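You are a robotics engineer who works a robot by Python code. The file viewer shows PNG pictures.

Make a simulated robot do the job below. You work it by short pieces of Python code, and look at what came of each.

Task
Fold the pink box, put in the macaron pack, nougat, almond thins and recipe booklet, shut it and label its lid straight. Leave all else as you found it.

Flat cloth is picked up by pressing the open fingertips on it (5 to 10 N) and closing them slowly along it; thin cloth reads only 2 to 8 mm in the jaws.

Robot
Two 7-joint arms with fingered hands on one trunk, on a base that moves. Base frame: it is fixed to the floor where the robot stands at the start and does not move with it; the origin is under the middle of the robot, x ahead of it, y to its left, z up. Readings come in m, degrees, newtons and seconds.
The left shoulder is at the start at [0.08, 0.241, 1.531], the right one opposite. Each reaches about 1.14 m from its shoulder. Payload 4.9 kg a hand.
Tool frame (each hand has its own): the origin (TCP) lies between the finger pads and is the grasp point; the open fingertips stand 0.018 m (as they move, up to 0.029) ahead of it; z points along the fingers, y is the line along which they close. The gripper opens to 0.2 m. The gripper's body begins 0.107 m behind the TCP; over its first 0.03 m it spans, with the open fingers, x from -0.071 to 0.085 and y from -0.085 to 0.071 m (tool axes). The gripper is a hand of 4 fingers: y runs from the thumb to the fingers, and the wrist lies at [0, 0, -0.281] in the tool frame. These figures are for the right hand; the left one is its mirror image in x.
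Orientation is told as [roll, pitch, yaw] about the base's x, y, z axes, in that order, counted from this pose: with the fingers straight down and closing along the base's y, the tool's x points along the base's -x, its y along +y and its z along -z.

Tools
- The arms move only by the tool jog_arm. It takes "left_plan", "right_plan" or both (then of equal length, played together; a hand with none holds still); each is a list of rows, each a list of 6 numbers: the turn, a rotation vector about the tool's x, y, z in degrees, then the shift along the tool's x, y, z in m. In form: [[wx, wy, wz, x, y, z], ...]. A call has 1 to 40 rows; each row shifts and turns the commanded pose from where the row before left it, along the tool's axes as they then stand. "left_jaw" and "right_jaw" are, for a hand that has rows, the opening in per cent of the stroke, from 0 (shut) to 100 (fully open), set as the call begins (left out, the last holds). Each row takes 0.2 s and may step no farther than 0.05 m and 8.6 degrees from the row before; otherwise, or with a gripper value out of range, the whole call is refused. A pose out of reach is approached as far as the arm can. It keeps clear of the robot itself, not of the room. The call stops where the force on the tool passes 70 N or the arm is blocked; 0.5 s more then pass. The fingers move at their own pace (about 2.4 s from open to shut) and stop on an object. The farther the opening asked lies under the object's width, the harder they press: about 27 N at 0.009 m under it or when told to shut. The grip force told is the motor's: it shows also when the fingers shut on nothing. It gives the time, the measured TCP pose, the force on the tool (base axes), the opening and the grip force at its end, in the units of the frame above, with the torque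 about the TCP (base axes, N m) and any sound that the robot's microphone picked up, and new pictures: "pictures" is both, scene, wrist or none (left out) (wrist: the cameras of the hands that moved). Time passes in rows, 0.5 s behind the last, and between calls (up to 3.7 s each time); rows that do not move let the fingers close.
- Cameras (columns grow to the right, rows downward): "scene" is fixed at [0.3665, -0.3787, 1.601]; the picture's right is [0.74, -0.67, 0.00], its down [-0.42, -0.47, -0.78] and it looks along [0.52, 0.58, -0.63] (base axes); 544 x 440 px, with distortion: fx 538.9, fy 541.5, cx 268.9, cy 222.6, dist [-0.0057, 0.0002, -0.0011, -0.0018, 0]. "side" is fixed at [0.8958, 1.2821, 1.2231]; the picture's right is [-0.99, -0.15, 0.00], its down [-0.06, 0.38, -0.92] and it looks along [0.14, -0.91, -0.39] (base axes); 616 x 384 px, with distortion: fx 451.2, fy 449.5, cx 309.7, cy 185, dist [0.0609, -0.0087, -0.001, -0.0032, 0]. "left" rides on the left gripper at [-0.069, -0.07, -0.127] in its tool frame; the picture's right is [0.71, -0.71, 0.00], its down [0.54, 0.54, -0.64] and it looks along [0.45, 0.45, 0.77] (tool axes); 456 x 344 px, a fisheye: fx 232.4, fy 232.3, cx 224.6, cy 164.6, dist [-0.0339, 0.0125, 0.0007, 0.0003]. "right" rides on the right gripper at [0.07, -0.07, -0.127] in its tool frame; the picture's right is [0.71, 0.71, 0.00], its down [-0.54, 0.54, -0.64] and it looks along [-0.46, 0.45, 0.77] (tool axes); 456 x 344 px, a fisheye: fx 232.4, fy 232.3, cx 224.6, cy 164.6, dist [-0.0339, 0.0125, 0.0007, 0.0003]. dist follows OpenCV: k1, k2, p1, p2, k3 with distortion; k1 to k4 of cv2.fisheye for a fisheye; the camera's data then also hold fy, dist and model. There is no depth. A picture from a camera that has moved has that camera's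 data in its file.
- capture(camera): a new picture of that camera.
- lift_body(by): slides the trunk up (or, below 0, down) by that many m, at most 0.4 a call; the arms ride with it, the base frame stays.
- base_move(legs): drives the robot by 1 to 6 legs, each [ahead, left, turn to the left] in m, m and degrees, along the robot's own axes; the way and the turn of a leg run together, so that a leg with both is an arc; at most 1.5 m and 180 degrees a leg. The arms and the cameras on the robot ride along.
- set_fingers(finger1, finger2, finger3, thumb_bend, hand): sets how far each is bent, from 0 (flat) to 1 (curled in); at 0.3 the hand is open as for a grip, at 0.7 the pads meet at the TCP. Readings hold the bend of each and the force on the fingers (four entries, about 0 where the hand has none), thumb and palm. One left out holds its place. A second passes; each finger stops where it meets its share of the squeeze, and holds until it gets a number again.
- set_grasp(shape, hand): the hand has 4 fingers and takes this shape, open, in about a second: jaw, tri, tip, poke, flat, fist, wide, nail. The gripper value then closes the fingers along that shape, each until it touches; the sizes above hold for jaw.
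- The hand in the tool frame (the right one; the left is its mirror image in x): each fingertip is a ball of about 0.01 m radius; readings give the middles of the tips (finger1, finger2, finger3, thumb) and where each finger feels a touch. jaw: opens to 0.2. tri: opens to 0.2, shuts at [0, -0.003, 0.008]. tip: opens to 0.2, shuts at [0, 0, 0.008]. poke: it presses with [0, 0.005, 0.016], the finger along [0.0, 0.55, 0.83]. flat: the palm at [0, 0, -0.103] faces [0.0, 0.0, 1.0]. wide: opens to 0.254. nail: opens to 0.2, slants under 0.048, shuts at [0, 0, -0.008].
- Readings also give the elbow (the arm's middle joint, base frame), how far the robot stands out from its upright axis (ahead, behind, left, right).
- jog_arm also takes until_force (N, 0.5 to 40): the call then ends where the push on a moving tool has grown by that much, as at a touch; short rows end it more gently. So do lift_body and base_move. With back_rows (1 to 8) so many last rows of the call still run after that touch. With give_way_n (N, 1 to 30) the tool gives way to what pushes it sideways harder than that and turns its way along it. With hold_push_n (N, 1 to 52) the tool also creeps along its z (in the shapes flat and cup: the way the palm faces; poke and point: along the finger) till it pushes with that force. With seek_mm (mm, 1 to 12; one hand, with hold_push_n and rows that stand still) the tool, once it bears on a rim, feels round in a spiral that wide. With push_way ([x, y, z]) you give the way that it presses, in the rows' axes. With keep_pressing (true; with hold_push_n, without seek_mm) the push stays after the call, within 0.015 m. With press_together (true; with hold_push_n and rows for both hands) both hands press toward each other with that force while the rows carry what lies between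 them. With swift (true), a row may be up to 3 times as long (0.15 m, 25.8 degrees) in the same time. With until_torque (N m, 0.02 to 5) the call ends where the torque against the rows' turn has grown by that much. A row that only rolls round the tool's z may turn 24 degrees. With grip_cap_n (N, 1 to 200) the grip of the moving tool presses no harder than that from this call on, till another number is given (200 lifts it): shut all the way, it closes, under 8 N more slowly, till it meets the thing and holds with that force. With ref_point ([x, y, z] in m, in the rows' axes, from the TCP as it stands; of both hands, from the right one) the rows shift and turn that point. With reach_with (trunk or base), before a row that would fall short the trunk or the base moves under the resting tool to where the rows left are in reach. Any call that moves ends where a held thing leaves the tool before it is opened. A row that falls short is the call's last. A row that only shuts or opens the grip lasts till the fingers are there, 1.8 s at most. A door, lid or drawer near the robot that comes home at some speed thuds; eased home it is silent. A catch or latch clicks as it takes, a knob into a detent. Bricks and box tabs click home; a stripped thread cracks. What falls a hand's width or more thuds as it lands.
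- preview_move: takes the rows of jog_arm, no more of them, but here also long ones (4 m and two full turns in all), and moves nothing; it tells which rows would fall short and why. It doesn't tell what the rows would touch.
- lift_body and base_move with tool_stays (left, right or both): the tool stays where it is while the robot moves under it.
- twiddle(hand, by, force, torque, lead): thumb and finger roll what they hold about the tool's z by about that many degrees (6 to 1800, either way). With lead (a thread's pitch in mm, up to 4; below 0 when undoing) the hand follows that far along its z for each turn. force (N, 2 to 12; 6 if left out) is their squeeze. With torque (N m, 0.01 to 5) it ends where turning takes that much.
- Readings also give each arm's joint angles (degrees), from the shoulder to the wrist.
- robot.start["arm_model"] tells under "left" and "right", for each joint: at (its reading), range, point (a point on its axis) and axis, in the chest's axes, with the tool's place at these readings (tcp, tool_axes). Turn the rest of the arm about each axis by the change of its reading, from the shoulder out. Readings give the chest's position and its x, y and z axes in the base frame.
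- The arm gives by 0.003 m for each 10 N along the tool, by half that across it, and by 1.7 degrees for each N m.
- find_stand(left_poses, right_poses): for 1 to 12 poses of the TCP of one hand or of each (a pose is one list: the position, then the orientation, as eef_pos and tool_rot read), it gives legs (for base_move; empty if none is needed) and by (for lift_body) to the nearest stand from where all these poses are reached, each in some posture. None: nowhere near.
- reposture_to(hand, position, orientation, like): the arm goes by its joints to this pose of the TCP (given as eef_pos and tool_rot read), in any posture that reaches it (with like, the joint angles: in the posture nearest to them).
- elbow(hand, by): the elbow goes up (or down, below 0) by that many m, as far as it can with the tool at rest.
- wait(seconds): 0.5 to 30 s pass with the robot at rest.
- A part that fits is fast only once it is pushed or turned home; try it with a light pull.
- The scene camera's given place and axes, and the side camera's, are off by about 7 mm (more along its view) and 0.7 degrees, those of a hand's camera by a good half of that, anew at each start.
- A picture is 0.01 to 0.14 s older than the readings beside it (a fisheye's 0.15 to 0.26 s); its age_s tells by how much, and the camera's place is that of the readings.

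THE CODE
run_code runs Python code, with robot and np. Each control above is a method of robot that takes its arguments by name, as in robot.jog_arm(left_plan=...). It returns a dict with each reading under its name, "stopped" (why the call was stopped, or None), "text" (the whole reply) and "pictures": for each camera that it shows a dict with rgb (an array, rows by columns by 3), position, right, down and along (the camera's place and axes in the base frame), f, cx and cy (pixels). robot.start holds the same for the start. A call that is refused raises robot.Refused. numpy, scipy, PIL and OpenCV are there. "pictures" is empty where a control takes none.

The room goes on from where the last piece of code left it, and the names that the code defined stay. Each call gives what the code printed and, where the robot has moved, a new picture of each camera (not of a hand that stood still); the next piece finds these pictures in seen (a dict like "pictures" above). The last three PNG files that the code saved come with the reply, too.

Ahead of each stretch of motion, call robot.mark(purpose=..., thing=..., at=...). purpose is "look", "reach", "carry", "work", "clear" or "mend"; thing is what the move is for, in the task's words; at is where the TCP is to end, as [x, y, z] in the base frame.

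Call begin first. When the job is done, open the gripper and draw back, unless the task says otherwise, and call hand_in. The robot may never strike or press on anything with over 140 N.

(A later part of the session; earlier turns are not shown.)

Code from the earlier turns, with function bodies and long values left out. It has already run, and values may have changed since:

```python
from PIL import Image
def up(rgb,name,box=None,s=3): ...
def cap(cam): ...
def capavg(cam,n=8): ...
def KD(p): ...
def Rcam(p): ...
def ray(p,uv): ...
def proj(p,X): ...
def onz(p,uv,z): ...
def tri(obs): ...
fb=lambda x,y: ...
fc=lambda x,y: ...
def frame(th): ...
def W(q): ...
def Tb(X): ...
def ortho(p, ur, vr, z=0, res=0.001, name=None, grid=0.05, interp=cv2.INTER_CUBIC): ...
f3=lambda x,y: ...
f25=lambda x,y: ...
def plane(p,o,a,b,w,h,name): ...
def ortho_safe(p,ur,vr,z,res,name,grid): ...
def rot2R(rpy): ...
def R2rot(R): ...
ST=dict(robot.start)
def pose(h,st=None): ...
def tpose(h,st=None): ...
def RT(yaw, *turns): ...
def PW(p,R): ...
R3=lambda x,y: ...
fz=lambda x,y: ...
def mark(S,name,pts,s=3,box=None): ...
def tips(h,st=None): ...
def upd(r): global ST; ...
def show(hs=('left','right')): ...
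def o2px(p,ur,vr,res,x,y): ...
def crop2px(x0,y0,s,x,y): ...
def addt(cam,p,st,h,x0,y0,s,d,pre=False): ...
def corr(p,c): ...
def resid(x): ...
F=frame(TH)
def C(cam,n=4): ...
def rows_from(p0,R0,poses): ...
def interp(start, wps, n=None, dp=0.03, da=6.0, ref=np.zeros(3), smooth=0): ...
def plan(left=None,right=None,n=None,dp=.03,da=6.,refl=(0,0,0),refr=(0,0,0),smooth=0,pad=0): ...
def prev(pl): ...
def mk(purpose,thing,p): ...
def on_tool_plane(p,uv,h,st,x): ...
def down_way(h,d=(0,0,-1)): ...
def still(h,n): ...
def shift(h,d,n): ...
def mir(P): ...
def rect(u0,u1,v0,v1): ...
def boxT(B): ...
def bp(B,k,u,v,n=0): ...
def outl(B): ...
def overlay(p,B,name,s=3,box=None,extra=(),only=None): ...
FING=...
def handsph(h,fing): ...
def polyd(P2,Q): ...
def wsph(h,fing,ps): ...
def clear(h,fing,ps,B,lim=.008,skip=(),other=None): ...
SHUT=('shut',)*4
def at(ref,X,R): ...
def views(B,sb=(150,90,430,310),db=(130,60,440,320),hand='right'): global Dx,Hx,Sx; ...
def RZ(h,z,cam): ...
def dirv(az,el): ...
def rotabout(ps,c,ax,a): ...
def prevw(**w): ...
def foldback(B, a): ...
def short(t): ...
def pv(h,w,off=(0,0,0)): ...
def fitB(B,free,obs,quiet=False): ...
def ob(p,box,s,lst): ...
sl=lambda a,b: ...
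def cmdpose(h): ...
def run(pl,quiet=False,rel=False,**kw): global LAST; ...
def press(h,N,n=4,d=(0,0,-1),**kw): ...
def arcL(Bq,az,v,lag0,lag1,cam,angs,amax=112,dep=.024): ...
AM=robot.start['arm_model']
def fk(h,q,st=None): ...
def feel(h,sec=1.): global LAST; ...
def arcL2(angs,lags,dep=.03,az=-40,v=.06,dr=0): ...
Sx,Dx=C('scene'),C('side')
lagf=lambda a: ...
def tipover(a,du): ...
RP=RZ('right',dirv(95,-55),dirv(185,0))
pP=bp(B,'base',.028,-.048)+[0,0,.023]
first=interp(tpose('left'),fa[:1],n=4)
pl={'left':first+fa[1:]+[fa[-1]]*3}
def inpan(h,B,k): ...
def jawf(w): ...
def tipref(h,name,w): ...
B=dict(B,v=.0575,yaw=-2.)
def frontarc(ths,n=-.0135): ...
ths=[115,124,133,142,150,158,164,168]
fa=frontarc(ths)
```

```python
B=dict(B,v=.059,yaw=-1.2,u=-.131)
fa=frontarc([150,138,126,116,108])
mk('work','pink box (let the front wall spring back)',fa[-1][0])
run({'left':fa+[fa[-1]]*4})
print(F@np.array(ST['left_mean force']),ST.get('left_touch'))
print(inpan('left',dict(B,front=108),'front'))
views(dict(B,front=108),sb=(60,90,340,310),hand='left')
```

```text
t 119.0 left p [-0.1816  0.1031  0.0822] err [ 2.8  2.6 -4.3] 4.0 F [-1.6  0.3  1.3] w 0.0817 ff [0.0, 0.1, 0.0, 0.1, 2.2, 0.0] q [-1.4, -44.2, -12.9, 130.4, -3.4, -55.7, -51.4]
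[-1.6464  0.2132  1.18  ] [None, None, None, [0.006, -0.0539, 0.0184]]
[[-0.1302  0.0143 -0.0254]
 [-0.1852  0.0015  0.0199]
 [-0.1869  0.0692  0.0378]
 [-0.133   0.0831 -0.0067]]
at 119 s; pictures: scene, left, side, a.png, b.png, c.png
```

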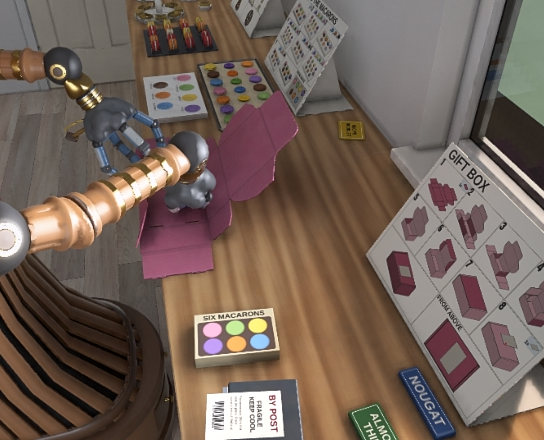

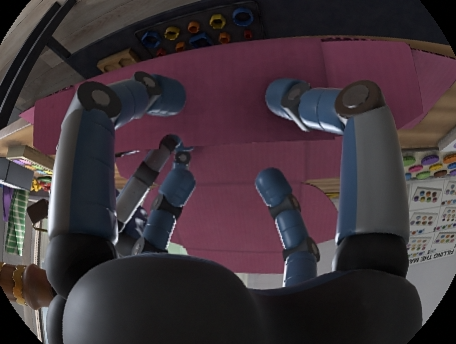

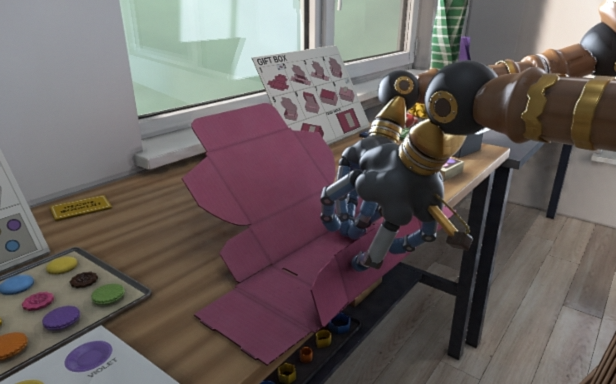

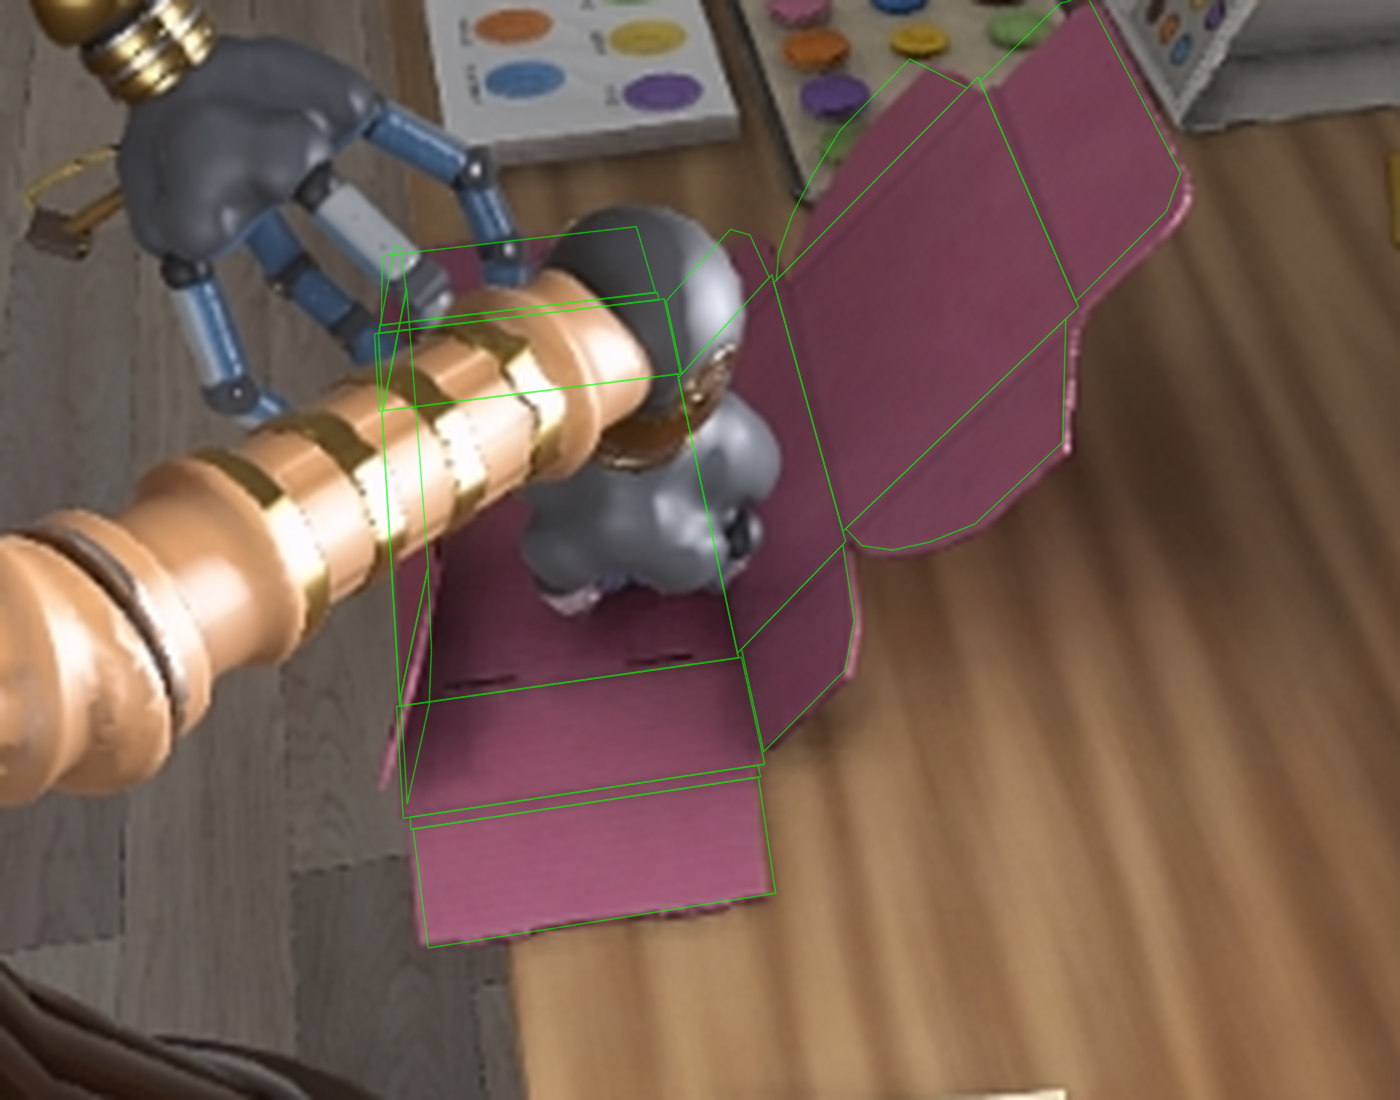

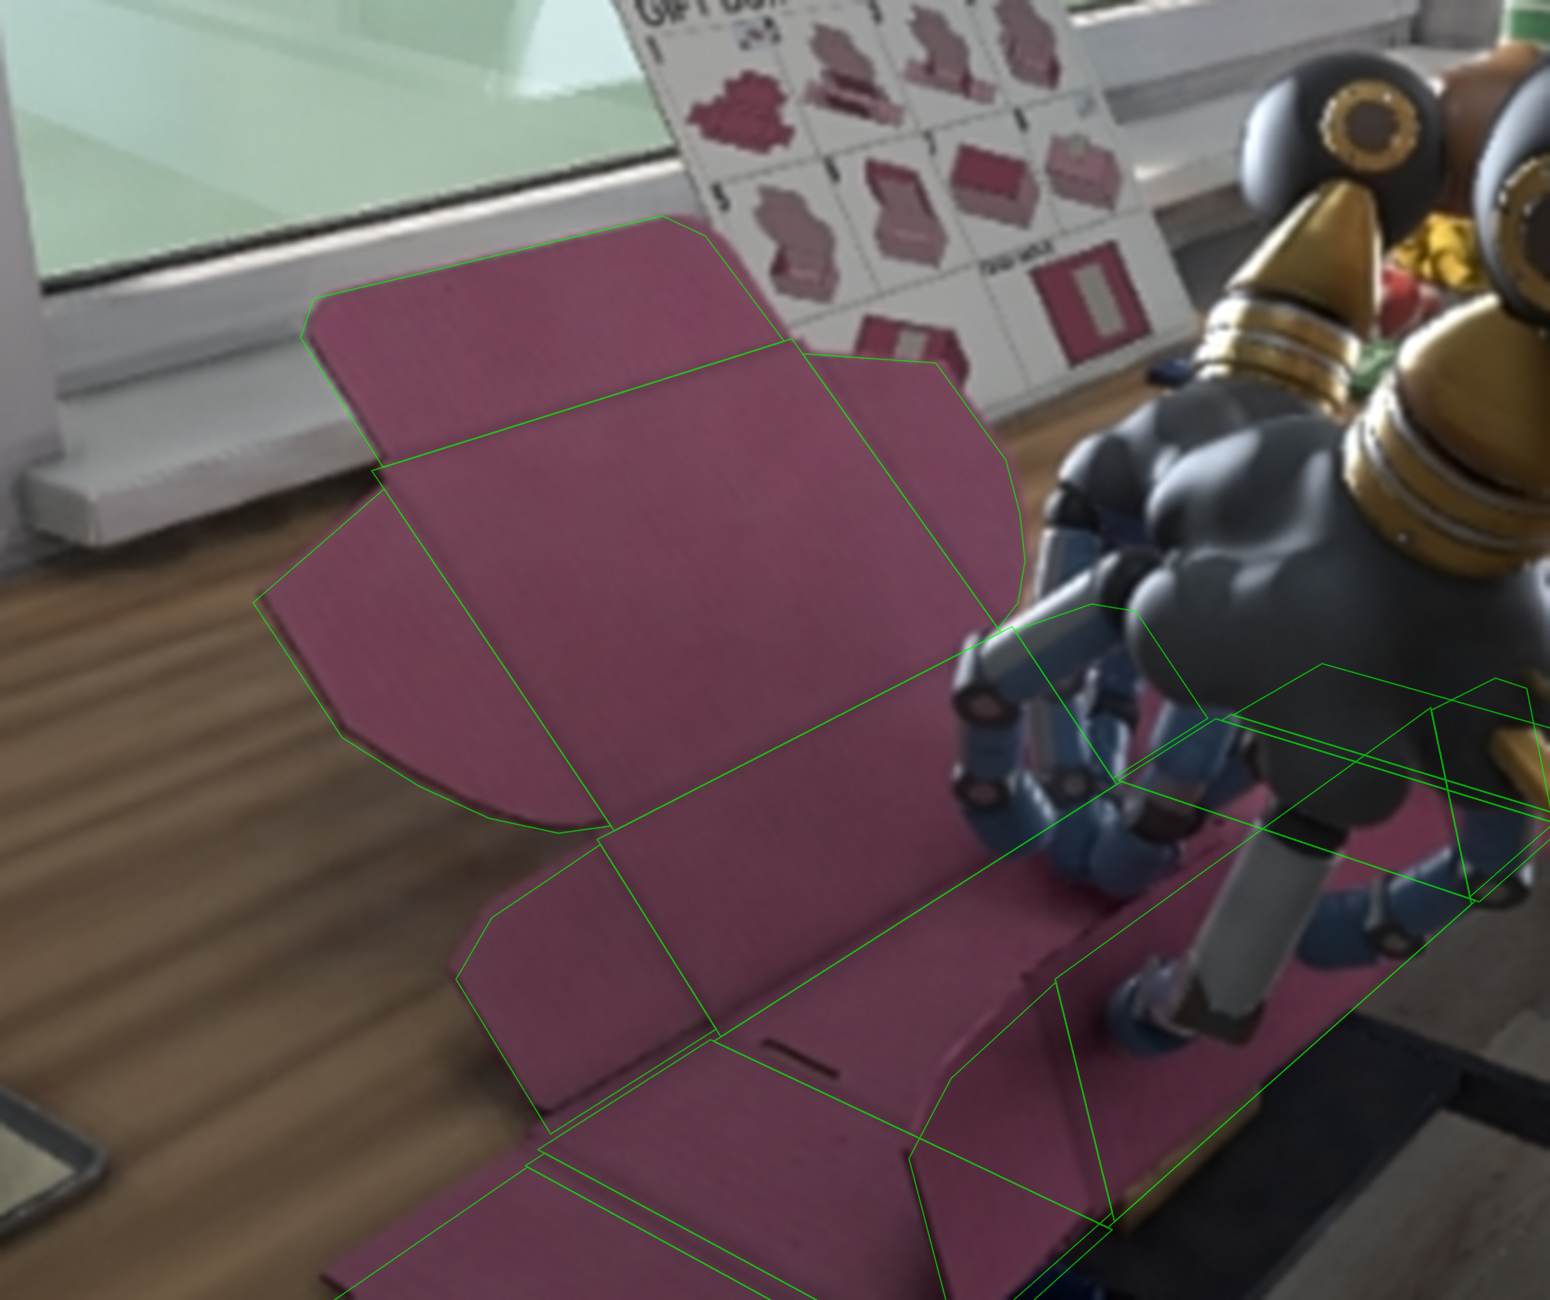

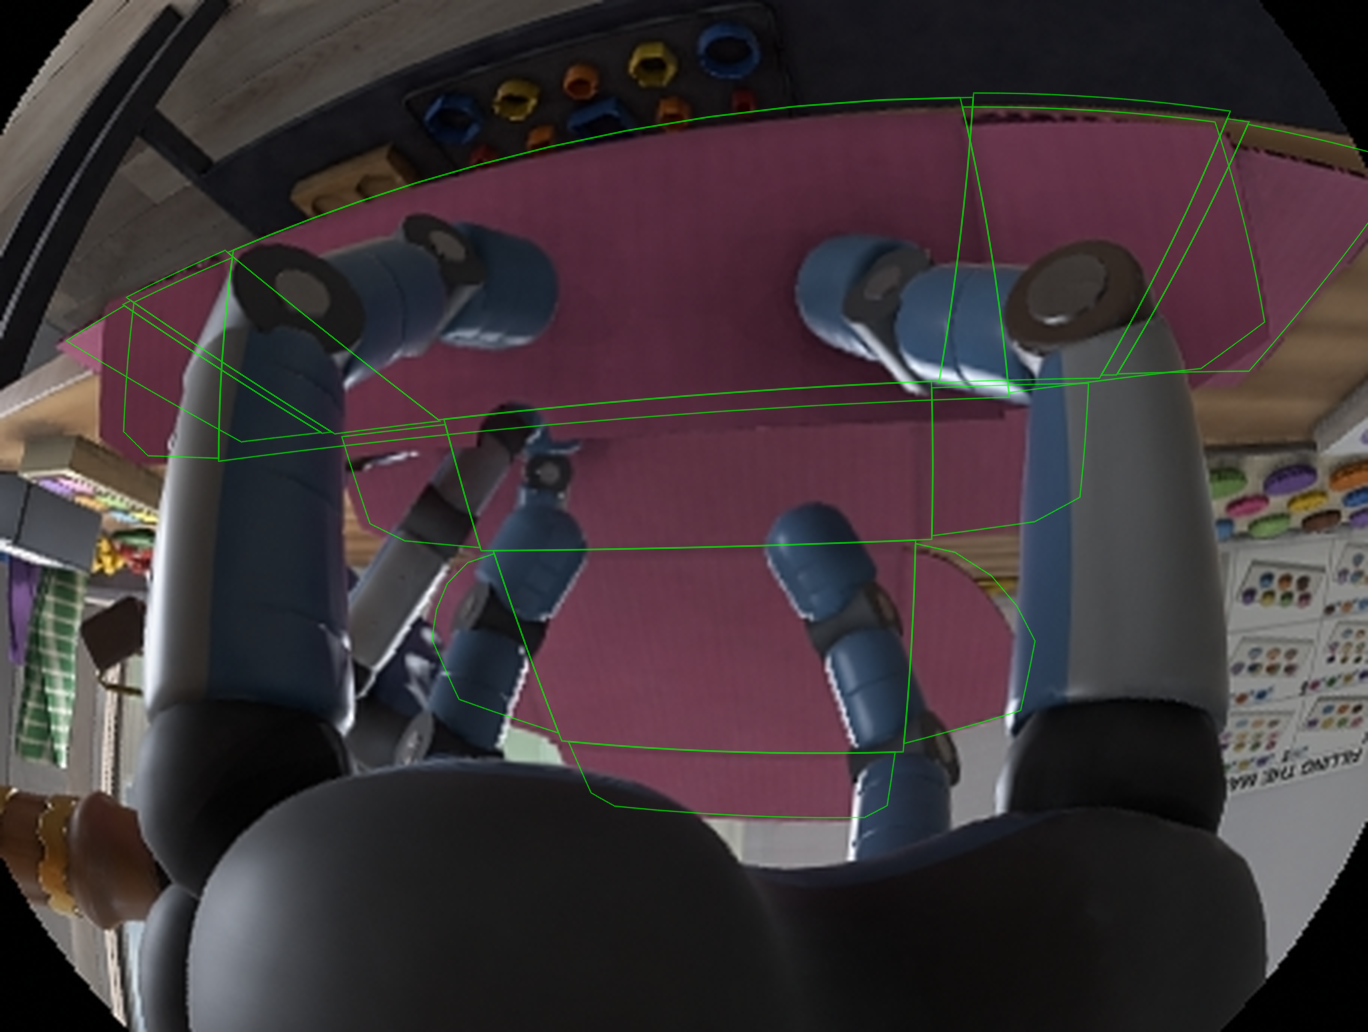

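```python
def cmdpose0(h): return tpose(h)
fa=frontarc([104,96,88])
mk('work','pink box (let the front wall spring back)',fa[-1][0])
run({'left':fa+[fa[-1]]*4},rel=True)
print(F@np.array(ST['left_mean force']),ST.get('left_touch'))
print(inpan('left',dict(B,front=88),'front'))
B=dict(B,v=.058,yaw=-1.8,u=-.1305)
views(dict(B,front=88),sb=(60,90,340,310),hand='left')
```

```text
t 121.1 left p [-0.2079  0.1005  0.0837] err [ 1.2 -0.9 -2.8] 0.4 F [-1.6 -0.3  0. ] w 0.0812 ff [0.1, 0.0, 0.0, 0.1, 0.7, 0.0] q [-1.0, -50.1, -14.8, 130.5, -9.1, -46.3, -48.7]
[-0.1262 -0.2063  0.11  ] [None, None, None, [0.0063, -0.0454, 0.0123]]
[[-0.1351  0.0109 -0.03  ]
 [-0.1753 -0.0014  0.029 ]
 [-0.1733  0.0668  0.0451]
 [-0.1349  0.0797 -0.0123]]
at 121 s; pictures: scene, left, side, a.png, b.png, c.png
```

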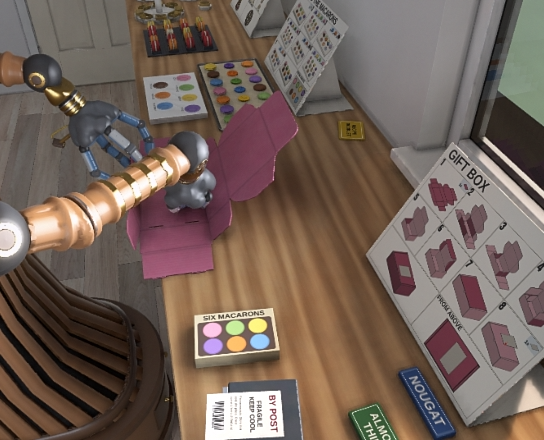

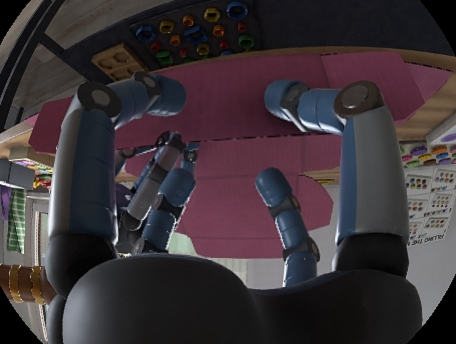

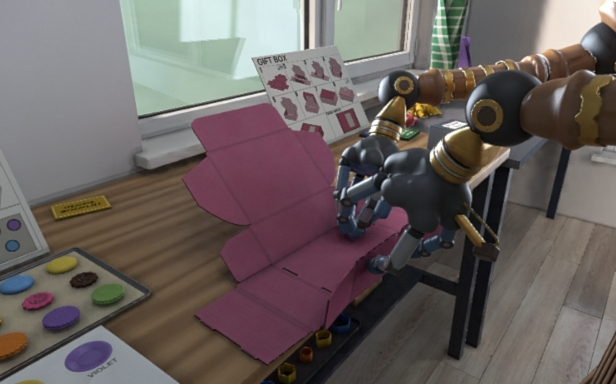

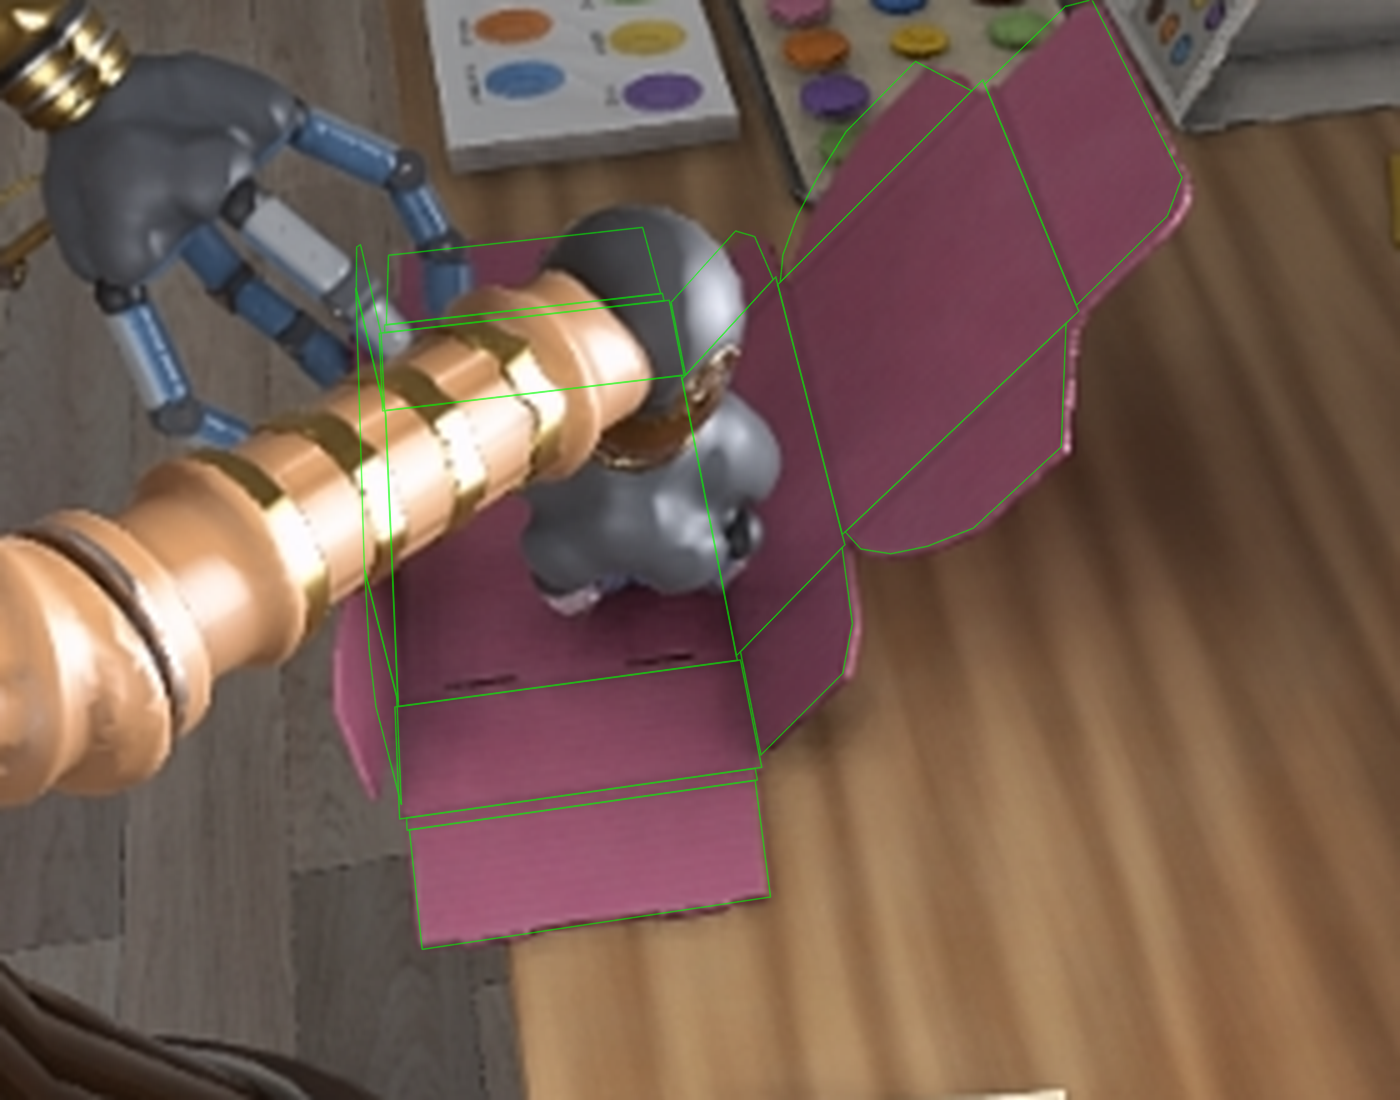

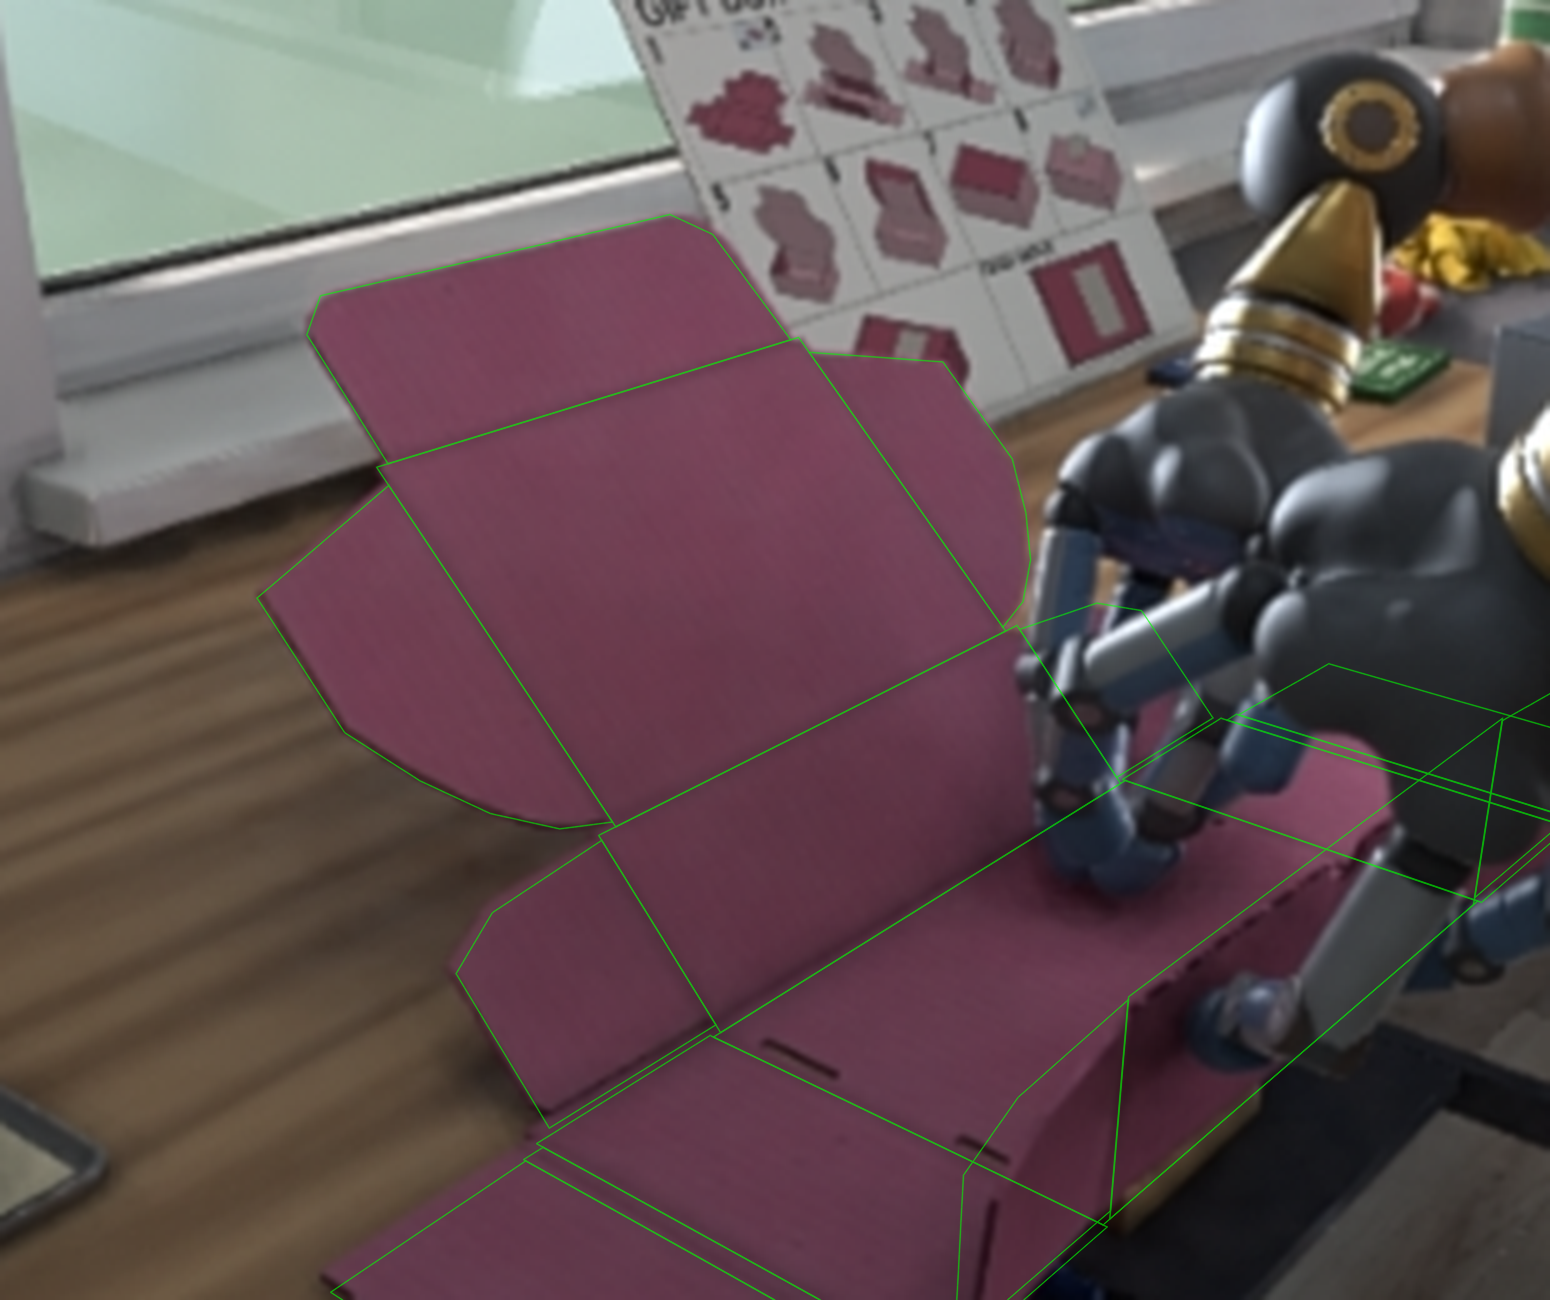

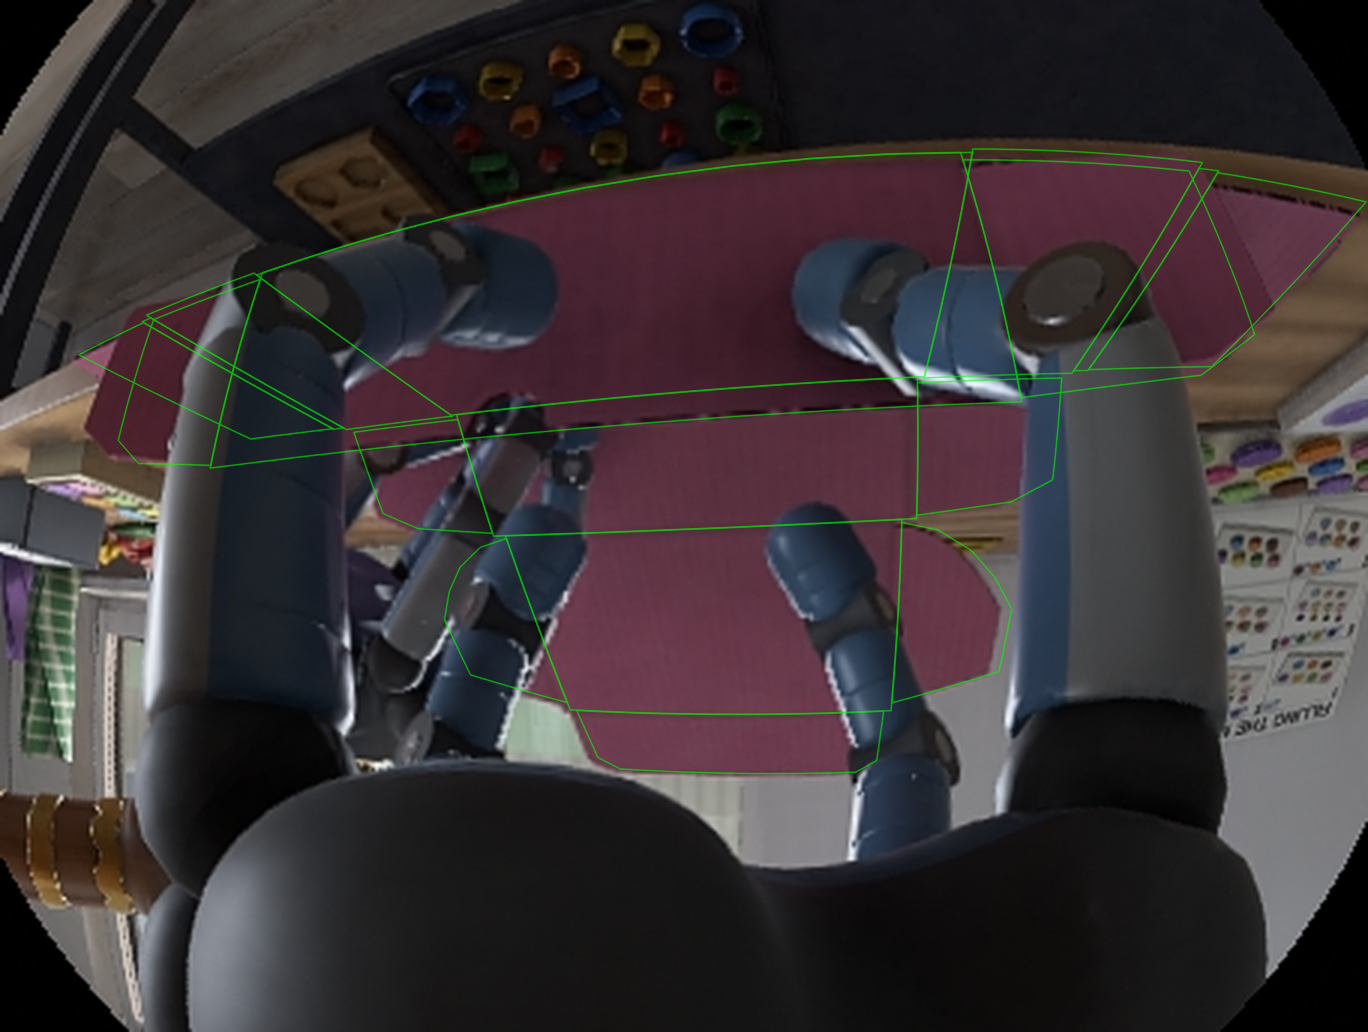

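```python
feel('left',5); feel('left',5)
Dy=C('side'); Sy=C('scene')
d=np.abs(Dy['rgb'].astype(float)-Dx['rgb']).sum(2); Image.fromarray(np.clip(d*3,0,255).astype(np.uint8)).resize((1232,768)).save('a.png')
d=np.abs(Sy['rgb'].astype(float)-Sx['rgb']).sum(2); Image.fromarray(np.clip(d*3,0,255).astype(np.uint8)).resize((1088,880)).save('b.png')
```

```text
t 126.1 F [-0.29 -0.5  -0.2 ] T [-0.013 -0.018  0.06 ] ff [0.0, 0.0, 0.0, 0.0, 0.9, 0.0]
t 131.1 F [-0.73  0.28  0.  ] T [-0.064  0.033  0.05 ] ff [0.1, 0.1, 0.0, 0.0, 0.5, 0.0]
at 131 s; pictures: scene, side, a.png, b.png
```

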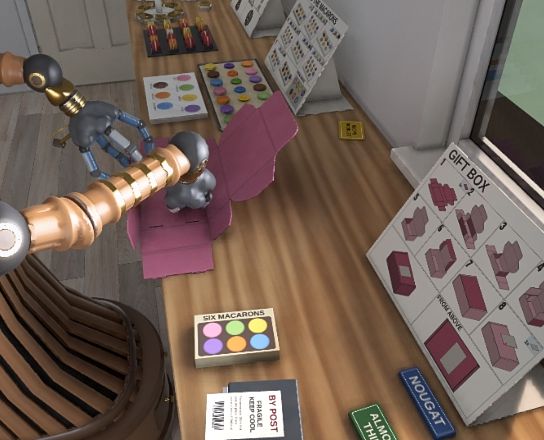

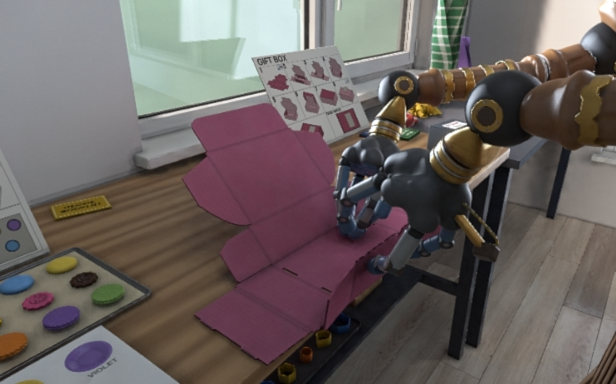

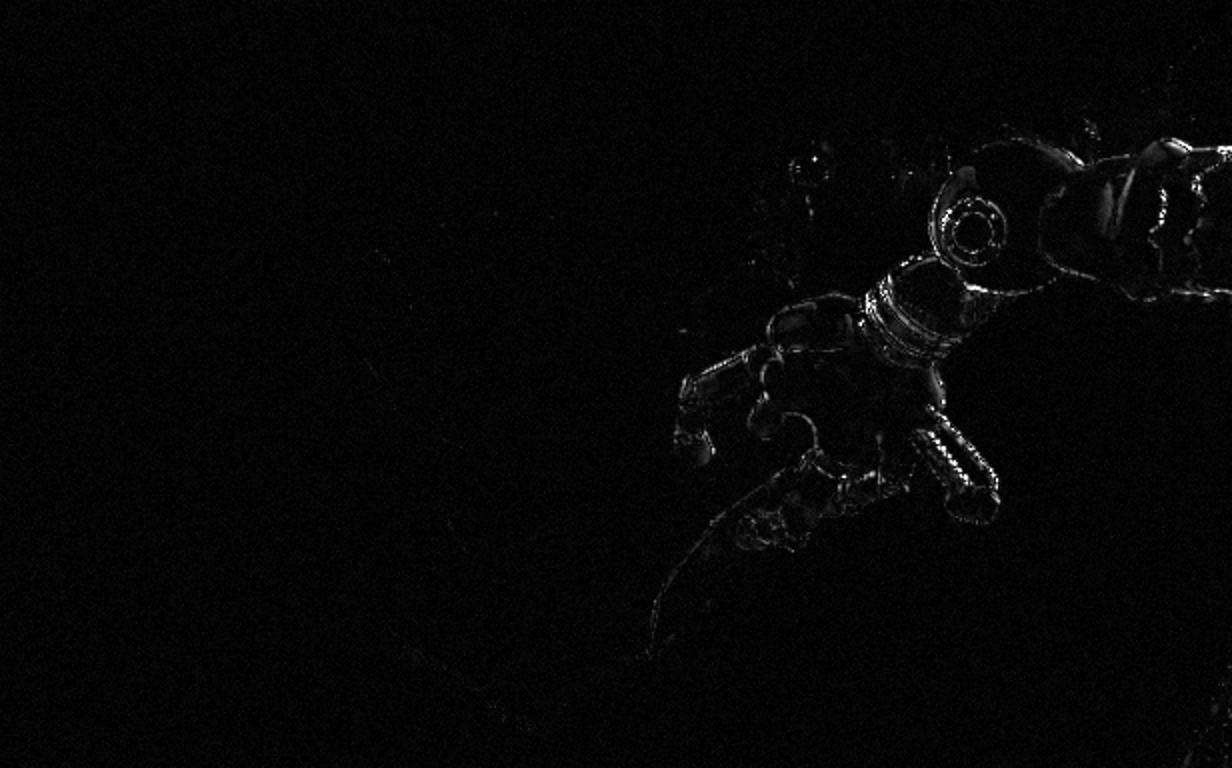

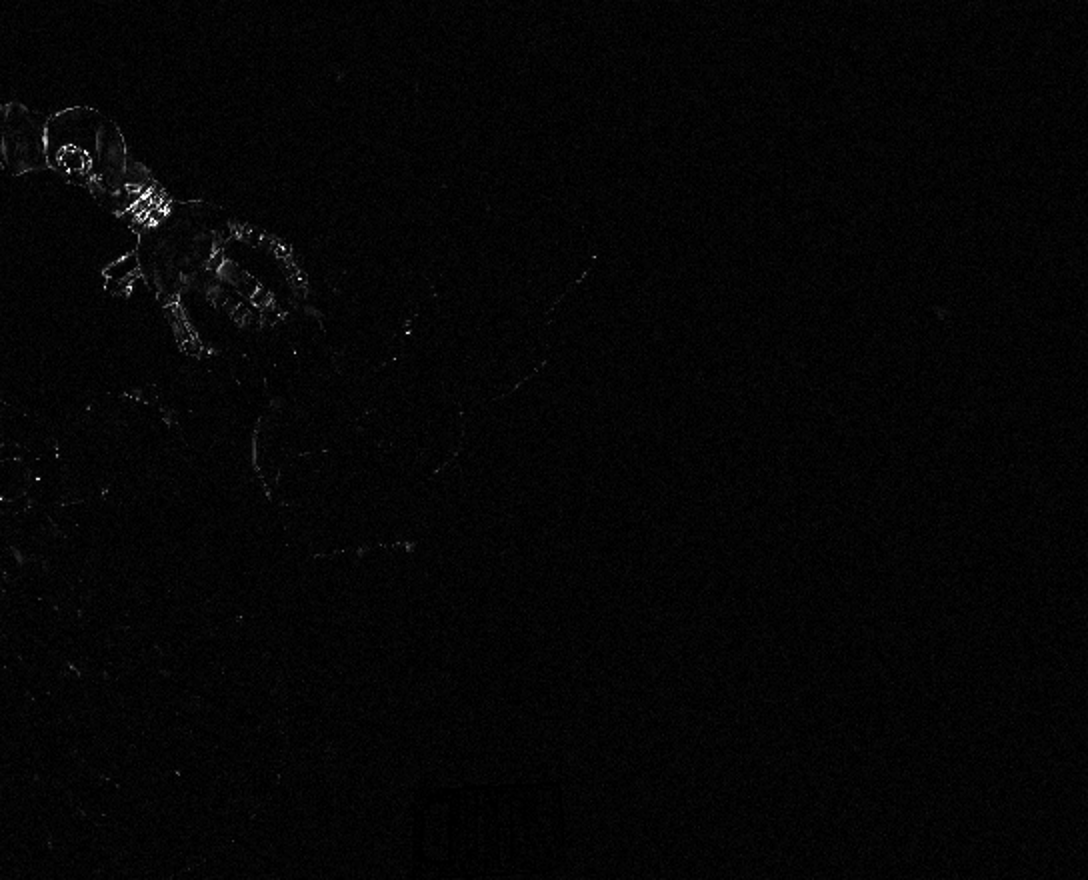

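```python
print(ST['left_bend'],ST['right_bend'],ST['left_fingertips'])
for j in AM['left']['joints'] if 'joints' in AM['left'] else AM['left']: print(j if not isinstance(j,str) else (j,AM['left'][j]))
Dx,Sx=C('side'),C('scene'); 
B=dict(B,front=88,eFL=-12,eFR=-12)
overlay(Dx,B,'a.png',7,(180,215,440,384)); overlay(Sx,B,'b.png',7,(110,120,300,290))
```

```text
[0.54, 0.54, 0.54, 0.54] [0.69, 0.69, 0.7, 0.7] [[-0.0508, -0.0001, 0.0079], [0.0016, 0.0499, 0.0074], [0.0503, -0.0005, 0.0081], [0.0001, -0.0497, 0.0079]]
('at', [14.98, 7.38, 2.98, 106.46, -0.37, -113.68, 71.91])
('range', [[-107.0, 107.0], [-66.0, 124.0], [-147.0, 147.0], [2.0, 147.0], [-164.0, 164.0], [-115.0, 115.0], [-172.0, 172.0]])
('point', [[0.074, 0.2409, 0.1107], [0.0744, 0.2409, 0.0004], [0.0915, 0.2453, -0.1326], [0.1705, 0.2684, -0.4374], [0.3013, 0.3109, -0.4214], [0.545, 0.3907, -0.3072], [0.5454, 0.3907, -0.3772]])
('axis', [[-0.0036, 0.0, 1.0], [0.2585, -0.966, 0.0009], [-0.1277, -0.0332, 0.9913], [0.308, -0.9513, 0.0078], [-0.868, -0.2844, -0.4071], [0.3105, -0.9506, 0.0019], [-0.0062, 0.0, 1.0]])
('slides', [False, False, False, False, False, False, False])
('tcp', [0.5467, 0.3907, -0.5879])
('tool_axes', [[-1.0, 0.0, -0.0062], [0.0, 1.0, 0.0], [0.0062, 0.0, -1.0]])
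at 131 s; pictures: a.png, b.png
```

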